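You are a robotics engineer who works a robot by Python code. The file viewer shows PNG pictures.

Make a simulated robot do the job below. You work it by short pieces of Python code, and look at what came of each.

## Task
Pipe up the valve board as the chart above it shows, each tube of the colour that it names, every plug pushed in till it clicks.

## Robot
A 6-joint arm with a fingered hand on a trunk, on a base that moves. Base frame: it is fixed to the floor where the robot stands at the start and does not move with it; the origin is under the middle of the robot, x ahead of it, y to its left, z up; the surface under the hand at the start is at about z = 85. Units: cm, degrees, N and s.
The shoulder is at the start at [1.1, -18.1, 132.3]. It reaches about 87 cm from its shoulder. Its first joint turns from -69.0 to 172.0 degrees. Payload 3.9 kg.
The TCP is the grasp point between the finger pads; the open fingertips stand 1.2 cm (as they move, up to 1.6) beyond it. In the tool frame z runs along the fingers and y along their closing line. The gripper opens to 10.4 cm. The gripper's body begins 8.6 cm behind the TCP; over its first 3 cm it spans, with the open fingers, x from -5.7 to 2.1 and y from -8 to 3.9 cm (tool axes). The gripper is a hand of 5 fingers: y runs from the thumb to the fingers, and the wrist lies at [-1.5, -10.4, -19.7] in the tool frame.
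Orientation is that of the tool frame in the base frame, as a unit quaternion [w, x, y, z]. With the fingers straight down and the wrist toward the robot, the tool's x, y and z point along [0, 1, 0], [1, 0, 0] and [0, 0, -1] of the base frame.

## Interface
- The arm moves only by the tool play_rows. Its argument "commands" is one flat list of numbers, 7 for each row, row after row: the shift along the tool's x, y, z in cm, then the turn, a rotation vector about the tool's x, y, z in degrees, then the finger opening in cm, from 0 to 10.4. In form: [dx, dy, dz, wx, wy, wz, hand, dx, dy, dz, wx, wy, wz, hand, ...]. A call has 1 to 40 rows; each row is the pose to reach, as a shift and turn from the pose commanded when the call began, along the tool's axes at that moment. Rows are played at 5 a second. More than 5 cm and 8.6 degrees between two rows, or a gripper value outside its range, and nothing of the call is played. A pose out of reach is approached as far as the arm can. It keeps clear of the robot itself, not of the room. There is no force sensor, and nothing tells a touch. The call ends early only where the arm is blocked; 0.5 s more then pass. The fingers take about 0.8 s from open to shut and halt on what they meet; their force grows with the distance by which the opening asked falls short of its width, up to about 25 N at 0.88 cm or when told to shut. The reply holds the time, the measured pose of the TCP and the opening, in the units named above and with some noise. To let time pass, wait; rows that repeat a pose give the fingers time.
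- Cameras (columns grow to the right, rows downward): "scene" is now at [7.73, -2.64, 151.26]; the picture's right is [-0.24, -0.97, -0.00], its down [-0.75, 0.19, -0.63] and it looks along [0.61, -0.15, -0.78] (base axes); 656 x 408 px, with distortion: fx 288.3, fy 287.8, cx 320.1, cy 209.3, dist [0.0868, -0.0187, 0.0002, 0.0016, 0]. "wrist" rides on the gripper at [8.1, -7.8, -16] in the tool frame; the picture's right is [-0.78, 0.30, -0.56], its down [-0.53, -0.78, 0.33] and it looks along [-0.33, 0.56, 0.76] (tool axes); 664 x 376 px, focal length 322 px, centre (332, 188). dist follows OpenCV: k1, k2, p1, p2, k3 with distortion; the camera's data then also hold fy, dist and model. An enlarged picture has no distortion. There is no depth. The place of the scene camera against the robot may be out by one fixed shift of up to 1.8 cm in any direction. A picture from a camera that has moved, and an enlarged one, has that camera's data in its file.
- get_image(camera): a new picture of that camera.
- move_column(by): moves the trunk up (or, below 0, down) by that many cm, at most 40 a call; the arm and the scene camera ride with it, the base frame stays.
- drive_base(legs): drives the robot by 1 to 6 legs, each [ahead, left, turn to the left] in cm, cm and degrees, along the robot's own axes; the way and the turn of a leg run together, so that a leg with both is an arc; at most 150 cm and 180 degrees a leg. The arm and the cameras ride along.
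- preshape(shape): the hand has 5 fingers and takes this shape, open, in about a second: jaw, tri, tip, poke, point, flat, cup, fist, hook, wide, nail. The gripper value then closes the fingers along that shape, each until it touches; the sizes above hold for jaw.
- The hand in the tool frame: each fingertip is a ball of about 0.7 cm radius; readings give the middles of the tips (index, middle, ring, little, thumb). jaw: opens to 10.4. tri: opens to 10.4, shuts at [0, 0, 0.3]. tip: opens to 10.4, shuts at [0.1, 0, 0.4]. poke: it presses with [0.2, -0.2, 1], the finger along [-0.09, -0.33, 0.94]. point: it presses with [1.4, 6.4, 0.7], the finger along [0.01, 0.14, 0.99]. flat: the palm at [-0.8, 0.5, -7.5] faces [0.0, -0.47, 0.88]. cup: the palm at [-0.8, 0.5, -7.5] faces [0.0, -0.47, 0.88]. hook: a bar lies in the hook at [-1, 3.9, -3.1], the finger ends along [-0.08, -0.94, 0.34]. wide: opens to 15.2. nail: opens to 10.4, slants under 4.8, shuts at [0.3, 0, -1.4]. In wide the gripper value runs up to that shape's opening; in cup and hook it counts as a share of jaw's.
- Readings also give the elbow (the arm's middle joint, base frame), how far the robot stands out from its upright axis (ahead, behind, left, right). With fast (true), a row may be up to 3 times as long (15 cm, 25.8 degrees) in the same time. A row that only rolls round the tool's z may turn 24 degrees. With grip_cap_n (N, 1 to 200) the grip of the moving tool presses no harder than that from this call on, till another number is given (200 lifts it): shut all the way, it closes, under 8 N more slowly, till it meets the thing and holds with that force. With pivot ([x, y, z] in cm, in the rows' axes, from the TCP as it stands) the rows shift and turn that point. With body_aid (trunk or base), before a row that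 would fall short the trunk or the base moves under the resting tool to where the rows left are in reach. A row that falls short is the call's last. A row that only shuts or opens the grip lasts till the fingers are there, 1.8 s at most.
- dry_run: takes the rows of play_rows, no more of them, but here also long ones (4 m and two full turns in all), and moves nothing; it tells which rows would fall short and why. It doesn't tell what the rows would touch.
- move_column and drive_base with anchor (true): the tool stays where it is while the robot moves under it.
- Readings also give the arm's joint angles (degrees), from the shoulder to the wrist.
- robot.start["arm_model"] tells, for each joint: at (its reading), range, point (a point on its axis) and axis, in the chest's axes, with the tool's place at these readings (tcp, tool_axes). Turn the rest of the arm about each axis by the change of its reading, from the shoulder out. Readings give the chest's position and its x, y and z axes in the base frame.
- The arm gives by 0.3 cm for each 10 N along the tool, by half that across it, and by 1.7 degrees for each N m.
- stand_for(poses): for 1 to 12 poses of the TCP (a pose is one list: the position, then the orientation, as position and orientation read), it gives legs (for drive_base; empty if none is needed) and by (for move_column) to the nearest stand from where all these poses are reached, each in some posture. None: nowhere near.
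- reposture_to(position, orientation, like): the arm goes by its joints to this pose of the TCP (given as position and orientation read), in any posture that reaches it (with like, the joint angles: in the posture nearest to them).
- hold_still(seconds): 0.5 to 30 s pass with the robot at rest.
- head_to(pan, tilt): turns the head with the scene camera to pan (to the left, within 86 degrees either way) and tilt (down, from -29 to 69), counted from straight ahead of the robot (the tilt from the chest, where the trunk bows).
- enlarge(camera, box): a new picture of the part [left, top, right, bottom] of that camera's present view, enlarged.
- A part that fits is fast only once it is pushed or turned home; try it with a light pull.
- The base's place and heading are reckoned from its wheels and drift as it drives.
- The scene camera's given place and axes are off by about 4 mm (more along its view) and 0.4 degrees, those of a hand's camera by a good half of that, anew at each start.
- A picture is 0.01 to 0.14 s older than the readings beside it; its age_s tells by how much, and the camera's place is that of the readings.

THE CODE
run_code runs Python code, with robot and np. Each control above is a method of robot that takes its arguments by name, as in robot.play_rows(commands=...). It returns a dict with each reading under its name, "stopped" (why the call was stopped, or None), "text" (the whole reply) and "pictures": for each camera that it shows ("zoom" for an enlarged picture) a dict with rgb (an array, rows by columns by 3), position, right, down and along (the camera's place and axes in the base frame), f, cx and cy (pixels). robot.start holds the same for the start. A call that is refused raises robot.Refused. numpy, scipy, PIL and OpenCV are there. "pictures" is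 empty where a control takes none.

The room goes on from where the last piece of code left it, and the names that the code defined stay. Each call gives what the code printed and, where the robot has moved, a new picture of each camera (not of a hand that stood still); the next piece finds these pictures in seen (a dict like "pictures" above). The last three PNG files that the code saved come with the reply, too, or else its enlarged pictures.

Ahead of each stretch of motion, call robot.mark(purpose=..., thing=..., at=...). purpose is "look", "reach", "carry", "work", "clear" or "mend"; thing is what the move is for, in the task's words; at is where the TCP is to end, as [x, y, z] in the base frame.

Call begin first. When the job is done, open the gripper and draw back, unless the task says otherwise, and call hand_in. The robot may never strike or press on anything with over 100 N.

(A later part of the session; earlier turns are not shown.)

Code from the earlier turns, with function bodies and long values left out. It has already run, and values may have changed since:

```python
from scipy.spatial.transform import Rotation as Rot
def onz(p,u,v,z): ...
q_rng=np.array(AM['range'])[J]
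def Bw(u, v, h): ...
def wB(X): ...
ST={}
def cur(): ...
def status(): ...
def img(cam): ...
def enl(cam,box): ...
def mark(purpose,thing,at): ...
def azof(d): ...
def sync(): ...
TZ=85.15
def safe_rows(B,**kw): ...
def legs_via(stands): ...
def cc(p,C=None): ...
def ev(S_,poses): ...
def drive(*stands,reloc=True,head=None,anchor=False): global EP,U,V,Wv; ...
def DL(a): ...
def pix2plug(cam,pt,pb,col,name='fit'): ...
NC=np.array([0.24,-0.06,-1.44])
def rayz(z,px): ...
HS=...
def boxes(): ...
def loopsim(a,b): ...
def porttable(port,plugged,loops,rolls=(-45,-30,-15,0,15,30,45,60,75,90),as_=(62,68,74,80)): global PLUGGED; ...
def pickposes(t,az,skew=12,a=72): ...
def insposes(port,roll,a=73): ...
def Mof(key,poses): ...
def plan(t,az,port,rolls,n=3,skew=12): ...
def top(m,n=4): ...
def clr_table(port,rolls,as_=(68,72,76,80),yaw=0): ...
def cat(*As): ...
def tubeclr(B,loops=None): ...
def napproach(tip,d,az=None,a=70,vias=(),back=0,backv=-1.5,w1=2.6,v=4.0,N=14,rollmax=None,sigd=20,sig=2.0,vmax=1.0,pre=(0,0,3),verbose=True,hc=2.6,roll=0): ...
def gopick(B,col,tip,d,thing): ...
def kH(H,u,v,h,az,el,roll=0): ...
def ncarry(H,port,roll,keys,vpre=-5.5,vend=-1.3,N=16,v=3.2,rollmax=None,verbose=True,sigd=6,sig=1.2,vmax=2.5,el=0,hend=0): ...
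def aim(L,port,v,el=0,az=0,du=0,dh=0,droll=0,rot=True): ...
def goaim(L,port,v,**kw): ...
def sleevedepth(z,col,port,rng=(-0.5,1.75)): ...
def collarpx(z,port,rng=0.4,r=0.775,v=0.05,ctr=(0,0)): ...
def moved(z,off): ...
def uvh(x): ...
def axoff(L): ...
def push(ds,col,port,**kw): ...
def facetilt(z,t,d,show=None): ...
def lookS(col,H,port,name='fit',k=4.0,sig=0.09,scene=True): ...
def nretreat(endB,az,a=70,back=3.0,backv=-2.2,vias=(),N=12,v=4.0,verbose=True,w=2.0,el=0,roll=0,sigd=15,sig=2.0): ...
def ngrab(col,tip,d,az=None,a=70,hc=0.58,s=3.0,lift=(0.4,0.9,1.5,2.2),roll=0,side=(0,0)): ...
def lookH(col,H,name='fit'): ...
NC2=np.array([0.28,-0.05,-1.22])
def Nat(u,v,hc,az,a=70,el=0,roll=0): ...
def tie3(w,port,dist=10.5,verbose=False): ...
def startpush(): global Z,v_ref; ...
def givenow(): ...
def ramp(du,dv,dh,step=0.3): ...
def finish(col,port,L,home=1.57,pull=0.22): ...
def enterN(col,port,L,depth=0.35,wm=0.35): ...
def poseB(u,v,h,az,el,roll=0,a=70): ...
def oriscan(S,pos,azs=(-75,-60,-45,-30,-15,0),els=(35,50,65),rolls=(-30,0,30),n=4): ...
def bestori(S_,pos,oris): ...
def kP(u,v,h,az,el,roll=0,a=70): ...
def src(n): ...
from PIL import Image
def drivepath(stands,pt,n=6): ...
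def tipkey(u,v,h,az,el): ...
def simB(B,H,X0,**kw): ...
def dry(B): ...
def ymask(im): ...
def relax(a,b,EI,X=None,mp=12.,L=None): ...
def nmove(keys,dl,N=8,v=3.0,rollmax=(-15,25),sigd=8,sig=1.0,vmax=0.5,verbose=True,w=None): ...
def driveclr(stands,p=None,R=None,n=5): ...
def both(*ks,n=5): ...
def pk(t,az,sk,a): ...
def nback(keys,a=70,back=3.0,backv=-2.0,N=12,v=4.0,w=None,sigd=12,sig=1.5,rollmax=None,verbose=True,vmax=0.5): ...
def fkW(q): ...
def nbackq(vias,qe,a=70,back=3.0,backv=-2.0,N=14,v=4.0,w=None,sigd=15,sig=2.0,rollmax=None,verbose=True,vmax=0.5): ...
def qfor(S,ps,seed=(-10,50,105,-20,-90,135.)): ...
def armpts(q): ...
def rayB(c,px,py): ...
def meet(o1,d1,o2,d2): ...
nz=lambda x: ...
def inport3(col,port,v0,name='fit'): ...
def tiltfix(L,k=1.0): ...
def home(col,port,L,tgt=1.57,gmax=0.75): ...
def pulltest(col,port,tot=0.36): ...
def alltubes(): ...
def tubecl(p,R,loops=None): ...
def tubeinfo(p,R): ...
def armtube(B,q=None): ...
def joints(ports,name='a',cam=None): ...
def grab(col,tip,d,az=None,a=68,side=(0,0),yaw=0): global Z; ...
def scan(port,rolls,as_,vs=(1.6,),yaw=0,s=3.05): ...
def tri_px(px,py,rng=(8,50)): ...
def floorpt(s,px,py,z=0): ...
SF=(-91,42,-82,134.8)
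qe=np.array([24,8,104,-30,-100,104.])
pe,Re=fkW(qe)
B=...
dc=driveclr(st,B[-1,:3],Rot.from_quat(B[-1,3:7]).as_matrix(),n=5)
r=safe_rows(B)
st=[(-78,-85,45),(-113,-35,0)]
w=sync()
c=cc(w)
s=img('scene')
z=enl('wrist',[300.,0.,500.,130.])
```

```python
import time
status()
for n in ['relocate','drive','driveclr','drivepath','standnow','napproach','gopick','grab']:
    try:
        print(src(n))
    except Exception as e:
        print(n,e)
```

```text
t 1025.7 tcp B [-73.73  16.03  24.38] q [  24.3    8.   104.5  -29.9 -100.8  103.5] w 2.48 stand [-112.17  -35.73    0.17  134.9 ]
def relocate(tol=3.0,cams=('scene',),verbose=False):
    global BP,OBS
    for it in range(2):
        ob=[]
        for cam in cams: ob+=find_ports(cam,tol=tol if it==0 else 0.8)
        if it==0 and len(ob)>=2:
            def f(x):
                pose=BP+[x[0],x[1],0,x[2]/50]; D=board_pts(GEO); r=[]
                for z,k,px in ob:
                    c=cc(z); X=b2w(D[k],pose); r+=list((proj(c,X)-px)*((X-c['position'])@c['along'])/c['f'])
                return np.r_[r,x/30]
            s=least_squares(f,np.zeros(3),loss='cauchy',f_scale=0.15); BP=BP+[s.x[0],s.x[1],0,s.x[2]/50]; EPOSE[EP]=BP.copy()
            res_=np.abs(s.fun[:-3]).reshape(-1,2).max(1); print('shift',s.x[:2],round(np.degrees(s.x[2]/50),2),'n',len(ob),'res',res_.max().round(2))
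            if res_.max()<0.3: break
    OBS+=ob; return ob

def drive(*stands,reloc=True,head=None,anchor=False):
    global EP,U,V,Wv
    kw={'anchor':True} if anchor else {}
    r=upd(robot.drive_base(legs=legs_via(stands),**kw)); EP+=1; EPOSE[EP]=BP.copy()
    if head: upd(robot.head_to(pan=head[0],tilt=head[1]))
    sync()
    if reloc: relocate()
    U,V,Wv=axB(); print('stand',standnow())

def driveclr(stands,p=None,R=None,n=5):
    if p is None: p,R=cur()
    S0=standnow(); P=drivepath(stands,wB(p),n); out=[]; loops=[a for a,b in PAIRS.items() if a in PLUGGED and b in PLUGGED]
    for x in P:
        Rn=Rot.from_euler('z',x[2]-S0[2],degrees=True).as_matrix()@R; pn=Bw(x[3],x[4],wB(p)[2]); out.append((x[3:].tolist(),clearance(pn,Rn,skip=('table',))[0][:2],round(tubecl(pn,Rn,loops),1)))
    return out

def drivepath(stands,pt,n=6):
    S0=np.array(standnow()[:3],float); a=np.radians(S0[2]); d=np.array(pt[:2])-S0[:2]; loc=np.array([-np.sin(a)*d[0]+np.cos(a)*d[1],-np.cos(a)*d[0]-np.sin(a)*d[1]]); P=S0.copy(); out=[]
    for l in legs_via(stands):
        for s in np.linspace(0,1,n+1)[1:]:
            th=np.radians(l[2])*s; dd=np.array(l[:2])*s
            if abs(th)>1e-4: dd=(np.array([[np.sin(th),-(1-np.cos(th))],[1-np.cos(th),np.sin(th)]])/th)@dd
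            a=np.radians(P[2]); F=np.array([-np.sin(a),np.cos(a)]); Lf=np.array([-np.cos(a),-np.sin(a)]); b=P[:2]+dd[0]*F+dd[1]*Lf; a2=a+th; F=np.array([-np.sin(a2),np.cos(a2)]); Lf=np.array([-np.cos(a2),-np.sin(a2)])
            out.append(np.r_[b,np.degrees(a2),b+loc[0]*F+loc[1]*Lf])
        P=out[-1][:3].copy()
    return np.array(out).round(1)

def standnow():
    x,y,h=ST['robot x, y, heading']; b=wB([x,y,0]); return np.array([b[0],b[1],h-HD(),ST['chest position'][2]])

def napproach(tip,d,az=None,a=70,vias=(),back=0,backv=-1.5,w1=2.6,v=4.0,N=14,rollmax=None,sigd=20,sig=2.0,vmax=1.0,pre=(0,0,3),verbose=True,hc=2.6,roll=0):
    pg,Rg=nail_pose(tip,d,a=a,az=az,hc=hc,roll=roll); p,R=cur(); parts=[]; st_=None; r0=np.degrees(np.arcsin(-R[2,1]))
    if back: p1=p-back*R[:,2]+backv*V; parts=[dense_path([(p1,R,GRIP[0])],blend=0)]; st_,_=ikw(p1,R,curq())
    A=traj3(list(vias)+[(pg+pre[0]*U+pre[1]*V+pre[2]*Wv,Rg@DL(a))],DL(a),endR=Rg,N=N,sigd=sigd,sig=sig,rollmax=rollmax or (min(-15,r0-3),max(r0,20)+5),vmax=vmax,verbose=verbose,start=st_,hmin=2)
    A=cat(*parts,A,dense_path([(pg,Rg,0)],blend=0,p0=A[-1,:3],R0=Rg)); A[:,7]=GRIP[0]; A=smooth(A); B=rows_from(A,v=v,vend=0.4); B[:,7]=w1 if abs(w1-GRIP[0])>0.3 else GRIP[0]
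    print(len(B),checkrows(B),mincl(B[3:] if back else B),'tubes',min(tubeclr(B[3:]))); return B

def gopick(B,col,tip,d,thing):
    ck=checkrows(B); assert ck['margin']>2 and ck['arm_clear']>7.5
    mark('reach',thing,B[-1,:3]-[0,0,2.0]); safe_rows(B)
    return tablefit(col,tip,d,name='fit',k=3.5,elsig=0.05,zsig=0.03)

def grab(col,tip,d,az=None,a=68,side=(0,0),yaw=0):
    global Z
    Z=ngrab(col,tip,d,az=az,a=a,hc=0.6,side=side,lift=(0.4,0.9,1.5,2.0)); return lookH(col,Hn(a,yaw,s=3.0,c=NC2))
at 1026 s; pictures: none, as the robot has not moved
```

```python
w=img('scene')
from PIL import Image
print(type(w), w if not isinstance(w,dict) else w.keys())
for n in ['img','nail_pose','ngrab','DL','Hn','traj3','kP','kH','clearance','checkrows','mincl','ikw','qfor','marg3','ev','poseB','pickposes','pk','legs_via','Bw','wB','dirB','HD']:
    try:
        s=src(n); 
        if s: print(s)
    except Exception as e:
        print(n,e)
```

```text
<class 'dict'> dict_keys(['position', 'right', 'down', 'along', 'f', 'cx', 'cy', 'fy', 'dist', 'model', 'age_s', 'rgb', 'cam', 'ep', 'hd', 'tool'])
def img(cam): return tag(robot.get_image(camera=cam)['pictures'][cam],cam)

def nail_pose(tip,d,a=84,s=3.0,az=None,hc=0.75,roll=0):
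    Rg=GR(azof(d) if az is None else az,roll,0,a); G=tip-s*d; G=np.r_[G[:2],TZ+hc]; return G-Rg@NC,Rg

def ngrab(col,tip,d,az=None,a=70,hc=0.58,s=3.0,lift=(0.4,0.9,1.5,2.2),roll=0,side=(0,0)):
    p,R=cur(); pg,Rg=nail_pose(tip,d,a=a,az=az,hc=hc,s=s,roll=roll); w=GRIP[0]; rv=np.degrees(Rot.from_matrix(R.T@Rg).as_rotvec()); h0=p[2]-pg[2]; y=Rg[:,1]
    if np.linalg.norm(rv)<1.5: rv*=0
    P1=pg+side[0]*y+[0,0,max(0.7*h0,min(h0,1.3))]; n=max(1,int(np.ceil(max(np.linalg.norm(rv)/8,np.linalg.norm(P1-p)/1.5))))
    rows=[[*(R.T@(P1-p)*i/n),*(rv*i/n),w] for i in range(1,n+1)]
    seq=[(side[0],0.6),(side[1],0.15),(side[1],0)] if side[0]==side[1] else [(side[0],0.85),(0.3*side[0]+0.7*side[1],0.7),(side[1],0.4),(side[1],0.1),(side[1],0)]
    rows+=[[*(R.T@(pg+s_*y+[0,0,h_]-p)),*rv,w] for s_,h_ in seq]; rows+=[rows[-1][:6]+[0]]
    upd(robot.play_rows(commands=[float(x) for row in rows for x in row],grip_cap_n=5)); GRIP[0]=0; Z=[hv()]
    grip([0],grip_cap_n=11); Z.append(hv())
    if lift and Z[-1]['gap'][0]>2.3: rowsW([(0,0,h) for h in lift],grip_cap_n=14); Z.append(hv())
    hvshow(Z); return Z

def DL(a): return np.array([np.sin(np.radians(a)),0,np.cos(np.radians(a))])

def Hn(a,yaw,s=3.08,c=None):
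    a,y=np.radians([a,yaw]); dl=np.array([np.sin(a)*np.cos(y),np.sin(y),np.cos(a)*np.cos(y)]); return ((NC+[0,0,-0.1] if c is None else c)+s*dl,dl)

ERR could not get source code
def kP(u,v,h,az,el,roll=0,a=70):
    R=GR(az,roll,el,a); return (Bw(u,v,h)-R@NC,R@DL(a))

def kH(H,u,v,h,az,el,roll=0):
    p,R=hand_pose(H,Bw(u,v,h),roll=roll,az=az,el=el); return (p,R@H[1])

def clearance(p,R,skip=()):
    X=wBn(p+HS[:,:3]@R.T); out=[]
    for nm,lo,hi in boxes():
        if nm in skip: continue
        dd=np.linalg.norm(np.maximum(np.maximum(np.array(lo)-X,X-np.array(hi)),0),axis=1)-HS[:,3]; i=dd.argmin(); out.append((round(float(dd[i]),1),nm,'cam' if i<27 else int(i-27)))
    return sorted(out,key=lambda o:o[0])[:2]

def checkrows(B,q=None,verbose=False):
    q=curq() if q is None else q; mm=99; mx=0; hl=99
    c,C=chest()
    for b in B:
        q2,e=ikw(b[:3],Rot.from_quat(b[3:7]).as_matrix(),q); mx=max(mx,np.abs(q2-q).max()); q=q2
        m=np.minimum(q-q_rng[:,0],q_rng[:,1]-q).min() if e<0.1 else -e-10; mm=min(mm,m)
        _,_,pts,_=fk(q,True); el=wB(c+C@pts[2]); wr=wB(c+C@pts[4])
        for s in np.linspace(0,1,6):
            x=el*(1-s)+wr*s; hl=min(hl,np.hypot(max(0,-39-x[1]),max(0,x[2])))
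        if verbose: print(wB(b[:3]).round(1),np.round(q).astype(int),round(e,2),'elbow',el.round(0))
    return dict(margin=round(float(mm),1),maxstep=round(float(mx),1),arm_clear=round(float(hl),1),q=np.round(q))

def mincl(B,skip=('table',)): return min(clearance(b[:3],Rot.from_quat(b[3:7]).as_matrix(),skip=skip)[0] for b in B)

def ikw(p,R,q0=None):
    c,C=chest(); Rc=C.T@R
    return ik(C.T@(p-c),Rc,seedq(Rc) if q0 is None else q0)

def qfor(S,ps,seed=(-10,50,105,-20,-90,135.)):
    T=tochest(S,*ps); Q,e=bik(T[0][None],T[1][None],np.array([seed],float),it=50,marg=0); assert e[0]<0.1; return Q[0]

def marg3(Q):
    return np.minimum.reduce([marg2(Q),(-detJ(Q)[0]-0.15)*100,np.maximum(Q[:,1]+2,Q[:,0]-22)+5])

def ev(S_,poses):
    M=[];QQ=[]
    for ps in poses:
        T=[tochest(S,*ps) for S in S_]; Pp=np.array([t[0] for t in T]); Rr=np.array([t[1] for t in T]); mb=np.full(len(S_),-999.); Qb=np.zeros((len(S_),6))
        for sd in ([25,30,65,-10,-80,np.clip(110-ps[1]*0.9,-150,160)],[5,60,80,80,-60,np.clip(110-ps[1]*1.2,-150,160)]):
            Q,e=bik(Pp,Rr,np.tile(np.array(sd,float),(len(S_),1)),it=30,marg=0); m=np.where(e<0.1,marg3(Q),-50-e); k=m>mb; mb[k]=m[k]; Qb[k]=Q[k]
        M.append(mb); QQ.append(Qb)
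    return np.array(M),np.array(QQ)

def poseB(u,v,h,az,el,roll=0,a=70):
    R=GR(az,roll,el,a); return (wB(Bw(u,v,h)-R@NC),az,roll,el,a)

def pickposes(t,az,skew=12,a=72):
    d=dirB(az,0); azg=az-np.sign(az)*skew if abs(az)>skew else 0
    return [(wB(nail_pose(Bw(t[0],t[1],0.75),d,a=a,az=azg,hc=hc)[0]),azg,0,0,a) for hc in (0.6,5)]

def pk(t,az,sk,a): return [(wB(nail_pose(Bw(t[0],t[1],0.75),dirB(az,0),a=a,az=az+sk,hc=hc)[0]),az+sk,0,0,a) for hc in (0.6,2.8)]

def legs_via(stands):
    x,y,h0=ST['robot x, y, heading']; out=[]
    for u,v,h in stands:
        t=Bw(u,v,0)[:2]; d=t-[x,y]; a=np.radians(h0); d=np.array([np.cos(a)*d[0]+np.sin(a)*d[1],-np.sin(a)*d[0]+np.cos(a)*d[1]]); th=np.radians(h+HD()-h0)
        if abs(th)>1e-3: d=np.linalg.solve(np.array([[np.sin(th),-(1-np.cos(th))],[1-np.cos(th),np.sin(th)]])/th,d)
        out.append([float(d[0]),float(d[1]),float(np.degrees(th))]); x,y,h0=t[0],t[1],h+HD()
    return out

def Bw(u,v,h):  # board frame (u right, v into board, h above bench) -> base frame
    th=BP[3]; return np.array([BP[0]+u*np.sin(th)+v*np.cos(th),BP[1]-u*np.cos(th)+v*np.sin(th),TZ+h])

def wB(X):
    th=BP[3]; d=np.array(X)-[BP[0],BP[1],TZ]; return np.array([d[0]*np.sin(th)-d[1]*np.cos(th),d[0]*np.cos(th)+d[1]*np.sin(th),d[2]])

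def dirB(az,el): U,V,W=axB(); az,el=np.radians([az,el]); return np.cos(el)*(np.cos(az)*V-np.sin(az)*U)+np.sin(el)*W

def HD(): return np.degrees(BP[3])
at 1026 s; pictures: none, as the robot has not moved
```

```python
Image.fromarray(w['rgb']).resize((1312,816),Image.LANCZOS).save('/tmp/s.png')
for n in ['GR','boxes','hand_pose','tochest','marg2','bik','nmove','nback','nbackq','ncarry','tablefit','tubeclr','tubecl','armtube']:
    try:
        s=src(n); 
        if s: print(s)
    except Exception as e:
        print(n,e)
print(NC,NC2,q_rng,TZ)
```

```text
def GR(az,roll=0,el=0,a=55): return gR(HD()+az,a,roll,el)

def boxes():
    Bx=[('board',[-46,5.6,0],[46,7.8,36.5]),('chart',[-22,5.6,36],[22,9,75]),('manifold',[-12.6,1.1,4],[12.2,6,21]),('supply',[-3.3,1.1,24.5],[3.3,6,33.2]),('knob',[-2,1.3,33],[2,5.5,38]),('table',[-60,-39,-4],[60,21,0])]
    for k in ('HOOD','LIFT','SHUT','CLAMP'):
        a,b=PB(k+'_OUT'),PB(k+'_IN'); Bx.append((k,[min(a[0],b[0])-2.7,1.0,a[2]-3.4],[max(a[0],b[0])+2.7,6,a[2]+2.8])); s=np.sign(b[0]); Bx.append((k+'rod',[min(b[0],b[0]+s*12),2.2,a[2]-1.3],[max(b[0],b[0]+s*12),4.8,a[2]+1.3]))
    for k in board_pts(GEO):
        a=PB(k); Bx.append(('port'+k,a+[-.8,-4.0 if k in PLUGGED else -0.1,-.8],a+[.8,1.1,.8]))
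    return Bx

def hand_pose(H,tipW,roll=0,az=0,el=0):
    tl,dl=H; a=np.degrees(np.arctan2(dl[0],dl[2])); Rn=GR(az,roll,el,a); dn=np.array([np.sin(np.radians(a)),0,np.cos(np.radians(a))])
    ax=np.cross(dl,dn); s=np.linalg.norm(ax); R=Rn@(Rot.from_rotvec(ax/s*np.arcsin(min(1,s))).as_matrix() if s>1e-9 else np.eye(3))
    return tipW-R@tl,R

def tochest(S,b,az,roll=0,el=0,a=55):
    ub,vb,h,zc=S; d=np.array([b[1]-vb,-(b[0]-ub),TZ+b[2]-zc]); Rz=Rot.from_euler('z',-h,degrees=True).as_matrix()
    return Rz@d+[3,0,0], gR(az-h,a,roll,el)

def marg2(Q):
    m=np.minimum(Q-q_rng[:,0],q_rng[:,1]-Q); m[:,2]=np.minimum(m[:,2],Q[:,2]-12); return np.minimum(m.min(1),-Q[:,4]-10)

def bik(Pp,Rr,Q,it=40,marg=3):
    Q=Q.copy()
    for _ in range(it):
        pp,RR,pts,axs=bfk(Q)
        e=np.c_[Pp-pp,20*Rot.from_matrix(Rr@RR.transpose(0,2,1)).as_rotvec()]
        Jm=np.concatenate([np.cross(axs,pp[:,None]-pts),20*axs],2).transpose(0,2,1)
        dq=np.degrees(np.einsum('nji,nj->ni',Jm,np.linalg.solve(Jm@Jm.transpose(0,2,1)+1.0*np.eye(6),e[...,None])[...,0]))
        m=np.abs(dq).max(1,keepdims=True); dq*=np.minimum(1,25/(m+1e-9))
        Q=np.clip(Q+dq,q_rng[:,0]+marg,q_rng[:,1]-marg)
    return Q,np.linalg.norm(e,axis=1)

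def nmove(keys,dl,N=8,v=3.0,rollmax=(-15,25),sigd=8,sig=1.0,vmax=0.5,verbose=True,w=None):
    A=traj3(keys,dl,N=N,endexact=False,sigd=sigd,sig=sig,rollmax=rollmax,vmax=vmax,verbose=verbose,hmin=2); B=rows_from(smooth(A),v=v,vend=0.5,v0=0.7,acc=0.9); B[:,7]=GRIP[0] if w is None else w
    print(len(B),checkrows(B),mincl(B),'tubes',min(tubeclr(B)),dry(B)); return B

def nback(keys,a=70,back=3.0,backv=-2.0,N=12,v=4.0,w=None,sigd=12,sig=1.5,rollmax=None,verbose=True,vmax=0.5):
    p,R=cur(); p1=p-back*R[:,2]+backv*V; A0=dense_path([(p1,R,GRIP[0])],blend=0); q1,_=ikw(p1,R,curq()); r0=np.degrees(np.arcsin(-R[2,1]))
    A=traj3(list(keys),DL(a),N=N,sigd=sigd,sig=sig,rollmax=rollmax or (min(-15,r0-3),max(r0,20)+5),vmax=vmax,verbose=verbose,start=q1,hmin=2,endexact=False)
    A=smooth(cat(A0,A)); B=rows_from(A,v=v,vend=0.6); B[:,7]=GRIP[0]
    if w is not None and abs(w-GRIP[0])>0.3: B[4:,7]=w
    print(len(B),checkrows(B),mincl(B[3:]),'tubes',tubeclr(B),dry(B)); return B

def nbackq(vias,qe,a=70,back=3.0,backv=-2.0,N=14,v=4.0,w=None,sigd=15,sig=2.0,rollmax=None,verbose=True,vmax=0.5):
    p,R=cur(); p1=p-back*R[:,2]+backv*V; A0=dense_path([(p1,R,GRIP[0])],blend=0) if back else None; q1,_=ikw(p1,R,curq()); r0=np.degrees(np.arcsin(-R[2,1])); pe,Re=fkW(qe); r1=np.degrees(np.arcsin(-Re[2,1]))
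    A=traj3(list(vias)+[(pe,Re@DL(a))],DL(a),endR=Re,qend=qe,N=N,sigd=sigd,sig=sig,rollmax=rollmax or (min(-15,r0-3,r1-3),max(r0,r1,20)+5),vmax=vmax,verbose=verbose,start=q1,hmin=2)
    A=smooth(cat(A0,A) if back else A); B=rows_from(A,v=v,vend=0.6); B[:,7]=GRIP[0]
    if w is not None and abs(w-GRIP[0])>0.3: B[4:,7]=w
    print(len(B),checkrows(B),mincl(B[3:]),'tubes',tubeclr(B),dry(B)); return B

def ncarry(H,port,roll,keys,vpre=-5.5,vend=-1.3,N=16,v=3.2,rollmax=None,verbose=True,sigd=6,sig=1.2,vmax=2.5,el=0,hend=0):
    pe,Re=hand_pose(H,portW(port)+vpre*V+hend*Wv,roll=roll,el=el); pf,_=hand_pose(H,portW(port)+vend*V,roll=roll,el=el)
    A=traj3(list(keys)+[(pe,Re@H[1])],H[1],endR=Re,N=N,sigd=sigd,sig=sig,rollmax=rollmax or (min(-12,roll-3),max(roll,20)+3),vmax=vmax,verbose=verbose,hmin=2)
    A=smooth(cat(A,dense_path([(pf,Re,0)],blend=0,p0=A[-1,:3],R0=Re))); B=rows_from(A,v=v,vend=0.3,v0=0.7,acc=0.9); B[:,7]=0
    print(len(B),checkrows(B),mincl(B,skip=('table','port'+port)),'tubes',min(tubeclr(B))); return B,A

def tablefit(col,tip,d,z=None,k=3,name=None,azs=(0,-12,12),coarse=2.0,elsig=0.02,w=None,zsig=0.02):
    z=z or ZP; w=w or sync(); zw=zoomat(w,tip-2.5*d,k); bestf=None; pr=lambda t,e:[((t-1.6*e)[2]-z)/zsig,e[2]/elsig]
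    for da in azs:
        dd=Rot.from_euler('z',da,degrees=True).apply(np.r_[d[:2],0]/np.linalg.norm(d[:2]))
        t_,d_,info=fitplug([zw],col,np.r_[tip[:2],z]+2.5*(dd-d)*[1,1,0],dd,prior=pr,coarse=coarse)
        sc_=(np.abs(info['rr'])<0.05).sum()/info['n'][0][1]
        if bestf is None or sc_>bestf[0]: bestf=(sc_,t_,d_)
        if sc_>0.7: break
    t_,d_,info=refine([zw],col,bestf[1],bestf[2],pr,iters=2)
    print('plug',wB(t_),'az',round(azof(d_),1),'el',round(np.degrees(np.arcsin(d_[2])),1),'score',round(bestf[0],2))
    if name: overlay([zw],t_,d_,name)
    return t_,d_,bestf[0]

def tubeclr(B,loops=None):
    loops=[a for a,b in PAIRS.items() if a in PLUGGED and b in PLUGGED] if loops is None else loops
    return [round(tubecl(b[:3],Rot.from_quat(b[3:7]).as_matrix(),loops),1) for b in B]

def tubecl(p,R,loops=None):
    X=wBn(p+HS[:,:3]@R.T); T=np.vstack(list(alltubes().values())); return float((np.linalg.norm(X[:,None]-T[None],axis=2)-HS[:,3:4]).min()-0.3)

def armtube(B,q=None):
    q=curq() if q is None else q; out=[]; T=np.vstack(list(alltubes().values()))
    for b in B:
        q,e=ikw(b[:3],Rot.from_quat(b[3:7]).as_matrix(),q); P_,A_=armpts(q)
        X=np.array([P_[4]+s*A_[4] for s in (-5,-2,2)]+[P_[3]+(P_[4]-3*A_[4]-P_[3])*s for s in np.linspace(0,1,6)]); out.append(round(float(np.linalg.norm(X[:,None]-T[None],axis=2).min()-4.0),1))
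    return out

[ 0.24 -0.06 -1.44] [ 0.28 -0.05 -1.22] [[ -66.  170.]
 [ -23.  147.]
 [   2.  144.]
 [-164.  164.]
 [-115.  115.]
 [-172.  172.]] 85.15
at 1026 s; pictures: s.png
```

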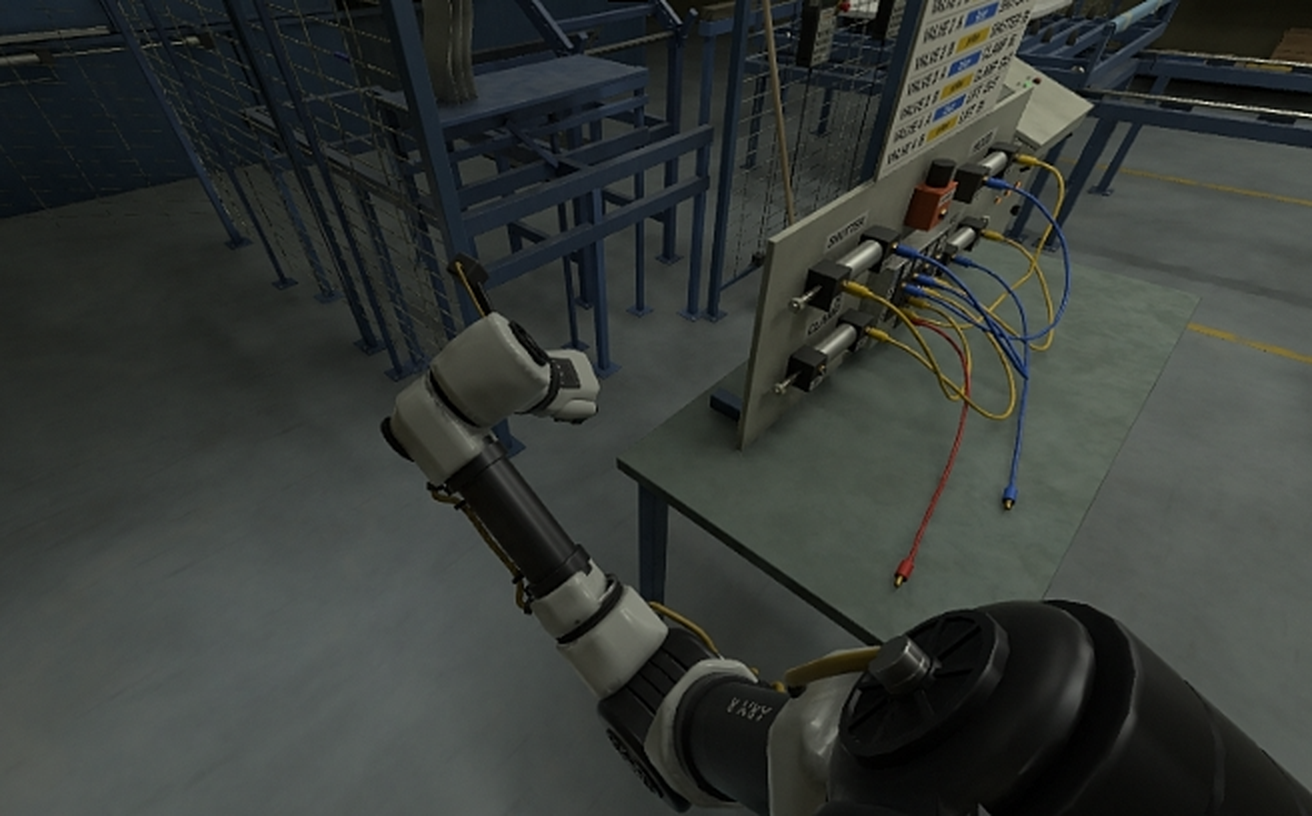

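```python
ww=img('wrist')
Image.fromarray(ww['rgb']).resize((1328,752),Image.LANCZOS).save('/tmp/w.png')
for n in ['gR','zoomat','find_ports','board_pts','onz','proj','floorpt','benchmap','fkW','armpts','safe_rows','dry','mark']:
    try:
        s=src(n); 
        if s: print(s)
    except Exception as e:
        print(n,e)
print(HS.round(1).tolist())
```

```text
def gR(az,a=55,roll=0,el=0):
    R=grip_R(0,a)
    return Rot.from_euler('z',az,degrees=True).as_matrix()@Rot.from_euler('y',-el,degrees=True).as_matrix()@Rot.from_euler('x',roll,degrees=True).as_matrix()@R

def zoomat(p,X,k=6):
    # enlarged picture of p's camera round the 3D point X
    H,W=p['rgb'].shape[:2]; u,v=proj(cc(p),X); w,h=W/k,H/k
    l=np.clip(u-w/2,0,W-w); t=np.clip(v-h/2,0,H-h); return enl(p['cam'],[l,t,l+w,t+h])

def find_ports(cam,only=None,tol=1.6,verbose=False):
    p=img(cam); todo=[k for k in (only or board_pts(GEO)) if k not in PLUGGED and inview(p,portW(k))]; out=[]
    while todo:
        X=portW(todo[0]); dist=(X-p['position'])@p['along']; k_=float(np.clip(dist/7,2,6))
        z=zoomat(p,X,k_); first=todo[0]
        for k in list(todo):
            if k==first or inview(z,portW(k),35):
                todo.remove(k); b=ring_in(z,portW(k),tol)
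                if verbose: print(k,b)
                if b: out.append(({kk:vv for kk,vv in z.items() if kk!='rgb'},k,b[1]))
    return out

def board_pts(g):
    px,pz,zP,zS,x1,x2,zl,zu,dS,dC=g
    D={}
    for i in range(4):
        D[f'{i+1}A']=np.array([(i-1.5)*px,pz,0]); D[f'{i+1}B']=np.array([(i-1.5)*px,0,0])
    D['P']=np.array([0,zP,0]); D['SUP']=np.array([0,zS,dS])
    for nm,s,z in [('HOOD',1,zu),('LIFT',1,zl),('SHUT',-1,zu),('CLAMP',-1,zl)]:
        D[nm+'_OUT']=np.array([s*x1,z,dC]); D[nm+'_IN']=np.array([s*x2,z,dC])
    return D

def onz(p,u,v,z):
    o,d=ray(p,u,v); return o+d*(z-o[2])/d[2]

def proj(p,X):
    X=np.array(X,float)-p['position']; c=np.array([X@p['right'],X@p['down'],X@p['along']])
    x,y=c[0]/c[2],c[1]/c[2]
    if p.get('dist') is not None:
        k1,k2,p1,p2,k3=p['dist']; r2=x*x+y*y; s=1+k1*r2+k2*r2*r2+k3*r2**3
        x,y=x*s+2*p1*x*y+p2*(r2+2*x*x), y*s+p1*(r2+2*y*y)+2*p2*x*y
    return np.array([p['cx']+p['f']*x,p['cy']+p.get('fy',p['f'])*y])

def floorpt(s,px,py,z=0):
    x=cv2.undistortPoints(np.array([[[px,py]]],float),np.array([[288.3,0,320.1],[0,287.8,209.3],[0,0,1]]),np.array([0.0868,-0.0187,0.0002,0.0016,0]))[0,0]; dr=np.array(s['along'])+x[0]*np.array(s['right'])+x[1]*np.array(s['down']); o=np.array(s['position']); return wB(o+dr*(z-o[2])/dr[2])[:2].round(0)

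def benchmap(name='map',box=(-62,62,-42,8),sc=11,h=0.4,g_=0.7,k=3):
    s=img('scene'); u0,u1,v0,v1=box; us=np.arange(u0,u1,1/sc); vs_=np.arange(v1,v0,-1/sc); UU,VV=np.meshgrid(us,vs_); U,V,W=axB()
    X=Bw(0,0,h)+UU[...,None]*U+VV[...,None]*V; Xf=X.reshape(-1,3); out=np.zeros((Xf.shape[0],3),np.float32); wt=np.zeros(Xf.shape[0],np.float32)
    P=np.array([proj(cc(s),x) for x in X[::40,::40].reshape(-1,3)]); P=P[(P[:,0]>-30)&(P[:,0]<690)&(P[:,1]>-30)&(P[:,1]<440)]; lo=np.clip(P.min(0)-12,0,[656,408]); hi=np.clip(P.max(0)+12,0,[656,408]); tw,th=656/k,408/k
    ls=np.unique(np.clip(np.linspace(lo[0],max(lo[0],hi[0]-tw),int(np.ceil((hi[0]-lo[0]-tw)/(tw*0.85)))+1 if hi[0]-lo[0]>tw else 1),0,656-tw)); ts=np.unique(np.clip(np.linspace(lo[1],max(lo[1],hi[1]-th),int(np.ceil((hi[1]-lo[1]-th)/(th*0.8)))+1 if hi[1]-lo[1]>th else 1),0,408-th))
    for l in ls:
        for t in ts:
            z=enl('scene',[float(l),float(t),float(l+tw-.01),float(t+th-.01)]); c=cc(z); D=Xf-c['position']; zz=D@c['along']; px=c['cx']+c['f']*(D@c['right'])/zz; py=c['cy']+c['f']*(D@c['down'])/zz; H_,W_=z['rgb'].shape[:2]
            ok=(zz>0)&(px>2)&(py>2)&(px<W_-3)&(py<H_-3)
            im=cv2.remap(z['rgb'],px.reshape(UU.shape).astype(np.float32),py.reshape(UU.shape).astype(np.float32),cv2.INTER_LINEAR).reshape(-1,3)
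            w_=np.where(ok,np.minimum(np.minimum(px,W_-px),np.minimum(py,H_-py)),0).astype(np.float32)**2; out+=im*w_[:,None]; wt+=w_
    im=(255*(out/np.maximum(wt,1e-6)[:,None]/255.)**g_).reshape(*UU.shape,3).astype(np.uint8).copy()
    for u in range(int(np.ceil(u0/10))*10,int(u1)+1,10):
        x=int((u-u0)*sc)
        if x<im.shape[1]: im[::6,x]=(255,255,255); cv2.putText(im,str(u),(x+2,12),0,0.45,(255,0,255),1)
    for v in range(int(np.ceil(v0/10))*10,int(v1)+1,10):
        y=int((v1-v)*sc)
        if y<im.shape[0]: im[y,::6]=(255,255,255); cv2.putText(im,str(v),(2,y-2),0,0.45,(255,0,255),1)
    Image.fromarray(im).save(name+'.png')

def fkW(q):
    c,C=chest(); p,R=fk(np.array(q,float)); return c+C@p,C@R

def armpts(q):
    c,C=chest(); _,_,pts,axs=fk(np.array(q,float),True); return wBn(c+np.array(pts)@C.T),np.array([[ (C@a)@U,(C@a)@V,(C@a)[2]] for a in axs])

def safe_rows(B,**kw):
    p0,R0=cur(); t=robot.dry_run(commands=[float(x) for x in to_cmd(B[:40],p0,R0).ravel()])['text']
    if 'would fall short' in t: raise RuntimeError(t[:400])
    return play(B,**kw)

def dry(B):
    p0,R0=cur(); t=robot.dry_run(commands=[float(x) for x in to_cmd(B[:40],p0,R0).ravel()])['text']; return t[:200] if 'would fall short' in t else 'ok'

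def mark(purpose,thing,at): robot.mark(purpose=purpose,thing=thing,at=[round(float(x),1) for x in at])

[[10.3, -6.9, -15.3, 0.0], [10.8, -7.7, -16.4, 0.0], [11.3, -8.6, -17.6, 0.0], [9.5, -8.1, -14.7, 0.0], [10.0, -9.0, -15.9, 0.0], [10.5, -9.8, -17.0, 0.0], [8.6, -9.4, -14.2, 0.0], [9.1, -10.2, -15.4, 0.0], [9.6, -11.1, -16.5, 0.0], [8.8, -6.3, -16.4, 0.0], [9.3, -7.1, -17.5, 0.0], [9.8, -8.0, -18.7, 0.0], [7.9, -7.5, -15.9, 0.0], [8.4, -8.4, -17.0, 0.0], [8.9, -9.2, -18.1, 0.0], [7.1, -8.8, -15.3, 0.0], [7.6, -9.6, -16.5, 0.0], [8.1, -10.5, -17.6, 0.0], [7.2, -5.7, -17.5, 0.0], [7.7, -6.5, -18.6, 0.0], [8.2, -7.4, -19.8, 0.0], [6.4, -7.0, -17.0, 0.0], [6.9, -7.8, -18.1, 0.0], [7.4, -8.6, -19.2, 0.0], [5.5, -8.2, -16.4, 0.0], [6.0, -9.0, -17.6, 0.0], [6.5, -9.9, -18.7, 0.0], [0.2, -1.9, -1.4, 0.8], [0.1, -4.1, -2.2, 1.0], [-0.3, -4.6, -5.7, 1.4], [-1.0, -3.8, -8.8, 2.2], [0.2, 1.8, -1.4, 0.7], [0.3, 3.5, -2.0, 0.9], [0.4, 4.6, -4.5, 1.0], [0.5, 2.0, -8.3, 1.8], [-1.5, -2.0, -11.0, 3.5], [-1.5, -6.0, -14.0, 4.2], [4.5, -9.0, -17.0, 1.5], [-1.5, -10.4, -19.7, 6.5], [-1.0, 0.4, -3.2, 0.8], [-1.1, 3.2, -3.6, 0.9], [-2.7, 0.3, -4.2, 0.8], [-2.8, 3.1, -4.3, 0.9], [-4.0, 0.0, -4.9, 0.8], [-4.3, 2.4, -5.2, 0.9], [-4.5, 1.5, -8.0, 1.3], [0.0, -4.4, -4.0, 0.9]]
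at 1026 s; pictures: w.png
```

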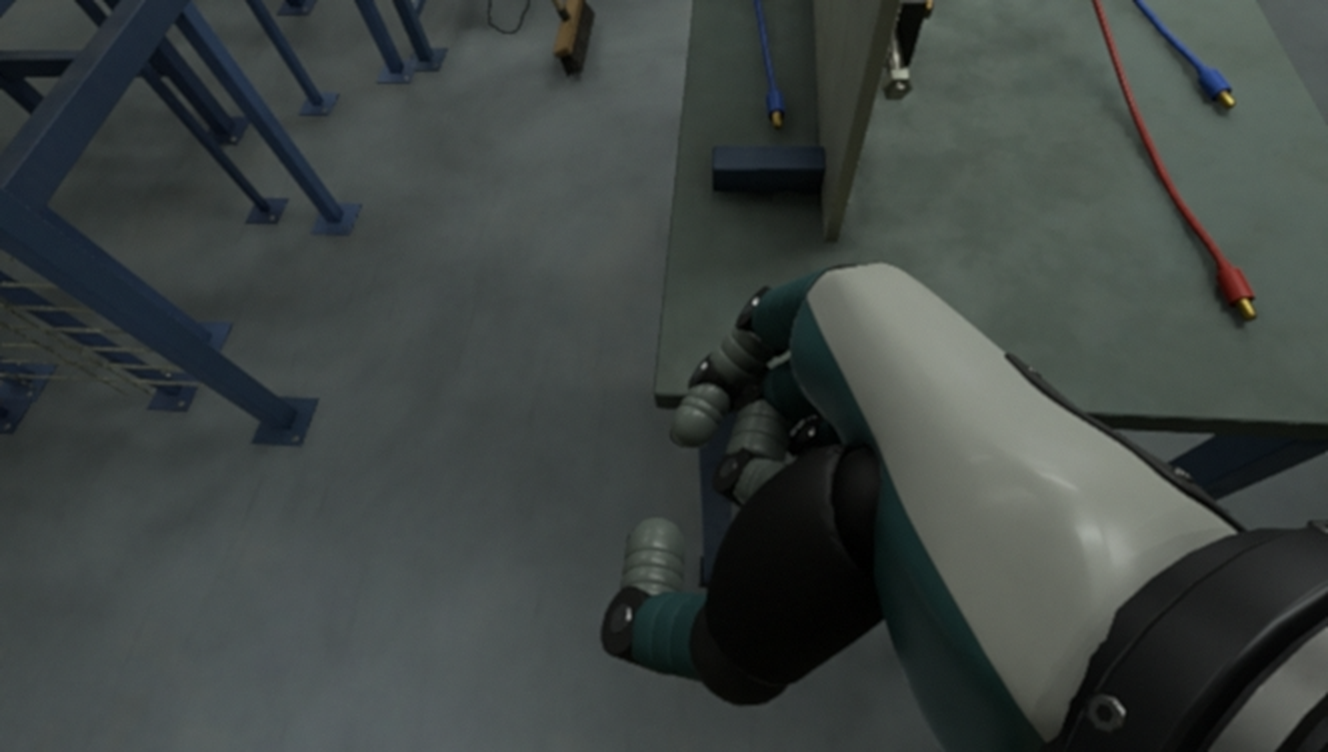

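```python
for px in [(510,452),(605,372),(715,318),(690,316),(640,312),(400,375),(370,347),(580,345)]:
    print(px,floorpt(w,px[0]/2,px[1]/2))
print({k:v for k,v in ST.items() if k not in('text','pictures')})
# bench edges in the wrist picture
for px in [(656,398),(692,5),(1320,425),(826,238),(838,238),(818,140),(778,125),(757,5)]:
    print(px,wB(onz(cc(ww),px[0]/2,px[1]/2,TZ)))
for px in [(617,461),(1199,297),(1042,598),(880,638),(742,449)]:
    print(px,wB(onz(cc(w),px[0]/2,px[1]/2,TZ)))
p,R=cur(); print(azof(R@DL(70)),np.degrees(np.arcsin((R@DL(70))[2])),np.degrees(np.arcsin(-R[2,1])))
```

```text
(510, 452) [-24. 109.]
(605, 372) [ 35. 118.]
(715, 318) [102. 108.]
(690, 316) [ 96. 118.]
(640, 312) [ 82. 139.]
(400, 375) [-26. 181.]
(370, 347) [-24. 210.]
(580, 345) [ 42. 141.]
{'position': array([ 74.69,  56.81, 109.53]), 'orientation': [np.float64(-0.06186112504489847), np.float64(0.9450557454282621), np.float64(-0.03562022182456816), np.float64(0.31902043670959357)], 'grip_width': 2.48, 'joint angles': [24.3, 8.0, 0.0, 104.5, -29.9, -100.8, 103.5], 'chest position': [13.86, 82.9, 134.9], 'chest axes': [[0.9794, 0.2021, -0.0012], [-0.2021, 0.9794, 0.0025], [0.0016, -0.0022, 1.0]], 'robot x, y, heading': [16.34, 84.23, 11.6], 'fingertips': [[0.21, 2.08, -1.3], [-0.89, -0.36, -4.67], [-2.41, -0.72, -5.65], [-3.71, -0.79, -6.18], [0.2, -2.01, -1.53]], 'elbow': [37.79, 64.52, 106.25], 'stands out': [52.7, 30.7, 29.7, 44.5], 'clock': 1025.7, 'head pan, tilt': [-48.0, 42.0], 'trunk travel left (down, up)': [-45.2, 0.5]}
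(656, 398) [-58.5   19.01   0.  ]
(692, 5) [-10.27  18.8    0.  ]
(1320, 425) [-58.73 -26.75   0.  ]
(826, 238) [-42.89   5.76   0.  ]
(838, 238) [-42.87   4.77   0.  ]
(818, 140) [-31.21   5.98   0.  ]
(778, 125) [-29.2    9.64   0.  ]
(757, 5) [-10.5   11.71   0.  ]
(617, 461) [-58.58  18.49   0.  ]
(1199, 297) [ 59.9  -39.29   0.  ]
(1042, 598) [-39.08 -38.53   0.  ]
(880, 638) [-58.23 -26.3    0.  ]
(742, 449) [-42.48   4.91   0.  ]
-15.517739258688827 17.01928947631719 8.027685234096227
at 1026 s; pictures: none, as the robot has not moved
```

```python
Ss=[(u,v,h,z) for u in range(-45,6,5) for v in (54,58,62,66) for h in (-80,-90,-100,-110) for z in (134.9,)]
poses=pk((33,16),-85,0,66)+[poseB(26,18,15,-88,15),poseB(15,20,35,-90,40)]
M,QQ=ev(Ss,poses); m=M.min(0); 
for i in np.argsort(-m)[:25]: print(Ss[i],M[:,i].round(0),QQ[0,i].round(0))
print()
for i,S in enumerate(Ss):
    if S[1]==58 and S[2]==-90: print(S,M[:,i].round(0),QQ[0,i].round(0),QQ[3,i].round(0))
```

```text
(-35, 54, -80, 134.9) [19. 22. 24. 15.] [ 36.  15.  31. -33. -50. 114.]
(-25, 66, -100, 134.9) [18. 20. 18. 14.] [ 39.   9.  30. -33. -40. 100.]
(-30, 58, -90, 134.9) [18. 17. 18. 13.] [ 35.  10.  37. -34. -49. 107.]
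(-25, 62, -100, 134.9) [17. 16. 13. 12.] [ 34.   6.  39. -35. -46. 100.]
(-30, 62, -90, 134.9) [17. 21. 24. 11.] [ 38.  13.  29. -32. -43. 106.]
(-30, 54, -90, 134.9) [15. 14. 12. 11.] [ 32.   6.  41. -37. -53. 108.]
(-20, 66, -110, 134.9) [18. 17.  8. 12.] [ 35.   2.  38. -35. -42.  92.]
(-25, 58, -100, 134.9) [14. 13.  7.  7.] [ 31.   2.  45. -38. -50. 101.]
(-30, 54, -80, 134.9) [23. 24. 26.  4.] [ 22.  16.  55. -27. -59. 110.]
(-35, 58, -80, 134.9) [12. 23. 30.  4.] [ 40.  18.  24. -32. -44. 113.]
(-25, 54, -90, 134.9) [14. 14. 13.  3.] [ 21.   7.  60. -33. -59. 104.]
(-25, 58, -90, 134.9) [18. 19. 20.  3.] [ 22.  11.  58. -29. -56. 103.]
(-20, 62, -110, 134.9) [14. 13.  2.  7.] [ 31.  -2.  46. -37. -46.  93.]
(-20, 62, -100, 134.9) [14. 14. 15.  2.] [ 22.   7.  58. -29. -52.  94.]
(-15, 66, -110, 134.9) [10. 11. 12.  2.] [ 24.   3.  57. -28. -48.  85.]
(-20, 58, -100, 134.9) [10. 10.  8.  1.] [ 20.   3.  62. -34. -55.  96.]
(-25, 62, -110, 134.9) [ 1. 15. 10.  1.] [ 48.  -2.  13. -51. -35. 111.]
(-15, 62, -110, 134.9) [6. 6. 5. 0.] [ 21.  -1.  63. -32. -51.  87.]
(-30, 54, -100, 134.9) [ 8. 19.  9. -0.] [ 44.  -2.  20. -50. -44. 115.]
(-25, 58, -110, 134.9) [14. 16.  7. -1.] [ 41.  -6.  26. -49. -42. 106.]
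(-25, 54, -100, 134.9) [12. 11.  1. -6.] [ 29.  -2.  48. -42. -53. 102.]
(-20, 58, -110, 134.9) [10. 10. -0. -6.] [ 27.  -6.  51. -41. -49.  94.]
(-20, 54, -100, 134.9) [  5.   5.   1. -10.] [ 18.  -2.  65. -38. -57.  97.]
(-30, 66, -90, 134.9) [ -5.  16.  29. -50.] [ 47.  17.   9. -37. -32. 111.]
(-30, 58, -100, 134.9) [-50.  12.  10.   4.] [ 53.   2.   2. -55. -35. 123.]

(-45, 58, -90, 134.9) [-60. -59.  13.  16.] [ 45.   7.  27. -28. -42. 101.] [ 30.   9.  98. -30. -73. 105.]
(-40, 58, -90, 134.9) [-77. -58.  22.  19.] [ 68.  11.   2. -72. -27. 147.] [ 23.  12. 110. -28. -79. 104.]
(-35, 58, -90, 134.9) [-59. -50.  16.  22.] [ 57.  10.   2. -56. -31. 130.] [ 16.  15. 121. -26. -83. 105.]
(-30, 58, -90, 134.9) [18. 17. 18. 13.] [ 35.  10.  37. -34. -49. 107.] [  7.  20. 131. -24. -88. 108.]
(-25, 58, -90, 134.9) [18. 19. 20.  3.] [ 22.  11.  58. -29. -56. 103.] [ -3.  29. 141. -21. -91. 117.]
(-20, 58, -90, 134.9) [ 20.  20.  23. -55.] [ 11.  13.  72. -26. -61. 102.] [-27.  58. 144. -17. -95. 151.]
(-15, 58, -90, 134.9) [ 22.  23.  27. -59.] [  2.  15.  83. -24. -63. 103.] [ -48.   76.  144.  -19. -105.  172.]
(-10, 58, -90, 134.9) [ 24.  25.  19. -61.] [ -8.  17.  93. -23. -64. 105.] [ -61.   71.  144.  -33. -107.  169.]
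(-5, 58, -90, 134.9) [ 27.  28.  12. -62.] [-17.  20. 100. -22. -64. 109.] [ -66.   69.  144.  -45. -107.  172.]
(0, 58, -90, 134.9) [ 30.  32.  -4. -63.] [-27.  23. 106. -22. -63. 115.] [ -66.   72.  144.  -55. -114.  172.]
(5, 58, -90, 134.9) [ 29.  27. -51. -66.] [-37.  26. 111. -24. -61. 122.] [ -66.   75.  144.  -63. -115.  172.]
at 1026 s; pictures: none, as the robot has not moved
```

```python
for px in [(510,30),(570,70),(430,60),(320,105),(335,220),(285,425)]:
    print(px,wB(onz(cc(ww),px[0]/2,px[1]/2,0)).round(0))
st=[(-97,40,-40),(-22,60,-90)]
print(legs_via(st))
P=drivepath(st,wB(cur()[0]),8)
for x in P:
    b=x[:2]; db=np.linalg.norm(np.maximum(np.maximum(np.array([-58.5,-39])-b,b-np.array([60,19])),0))
    print(x,'bench',round(db,1),'post',round(np.linalg.norm(b-[-24,109]),1))
print(driveclr(st,n=4))
```

```text
(510, 30) [115.  87. -85.]
(570, 70) [ 94.  64. -85.]
(430, 60) [100. 111. -85.]
(320, 105) [ 79. 141. -85.]
(335, 220) [ 33. 121. -85.]
(285, 425) [-27. 113. -85.]
[[77.96041561585648, 11.772584816606757, -40.168555416339196], [78.90547112502685, -14.010570177545633, -50.0]]
[-113.2  -25.9   -4.9  -70.4   22.3] bench 54.7 post 161.7
[-113.5  -16.1   -9.9  -66.6   28.2] bench 55.0 post 153.8
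[-112.8   -6.3  -14.9  -62.2   33.7] bench 54.3 post 145.5
[-111.3    3.5  -19.9  -57.4   38.9] bench 52.8 post 136.9
[-108.9   13.   -24.9  -52.2   43.6] bench 50.4 post 128.2
[-105.8   22.4  -30.   -46.5   47.8] bench 47.4 post 119.1
[-101.8   31.4  -35.   -40.5   51.6] bench 45.0 post 109.9
[-97.   40.  -40.  -34.2  54.8] bench 43.9 post 100.4
[-89.   46.  -46.2 -25.   53.8] bench 40.7 post 90.5
[-80.4  51.1 -52.5 -15.9  51.9] bench 38.9 post 80.8
[-71.2  55.2 -58.8  -7.1  49. ] bench 38.4 post 71.6
[-61.7  58.3 -65.    1.4  45.2] bench 39.4 post 63.2
[-51.9  60.4 -71.2   9.4  40.4] bench 41.4 post 56.0
[-42.   61.3 -77.5  16.8  34.8] bench 42.3 post 51.0
[-31.9  61.2 -83.8  23.6  28.5] bench 42.2 post 48.4
[-22.   60.  -90.   29.6  21.4] bench 41.0 post 49.0
[([-66.6, 28.2], (22.4, 'board'), 38.3), ([-57.4, 38.9], (25.8, 'board'), 40.5), ([-46.5, 47.8], (31.6, 'board'), 44.0), ([-34.2, 54.8], (39.1, 'board'), 48.5), ([-15.9, 51.9], (36.8, 'chart'), 47.3), ([1.4, 45.2], (30.9, 'board'), 42.3), ([16.8, 34.8], (20.9, 'board'), 30.9), ([29.6, 21.4], (8.2, 'board'), 18.8)]
at 1026 s; pictures: none, as the robot has not moved
```

```python
st=[(-97,40,-40),(-23,61.5,-90)]
mark('reach','blue tube behind the board',Bw(28.6,22.9,24.4))
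drive(*st,reloc=False)
status(); print(ST.get('stopped'))
w=img('scene'); ww=img('wrist')
Image.fromarray(w['rgb']).resize((1312,816),Image.LANCZOS).save('/tmp/s.png')
Image.fromarray(ww['rgb']).resize((1328,752),Image.LANCZOS).save('/tmp/w.png')
```

```text
stand [-23.42  59.66 -90.33 134.84]
t 1036.8 tcp B [28.02 20.75 24.57] q [  24.2    8.1  104.7  -29.9 -100.9  103.5] w 2.48 stand [-23.42  59.66 -90.33 134.84]
None
at 1037 s; pictures: scene, wrist, s.png, w.png
```

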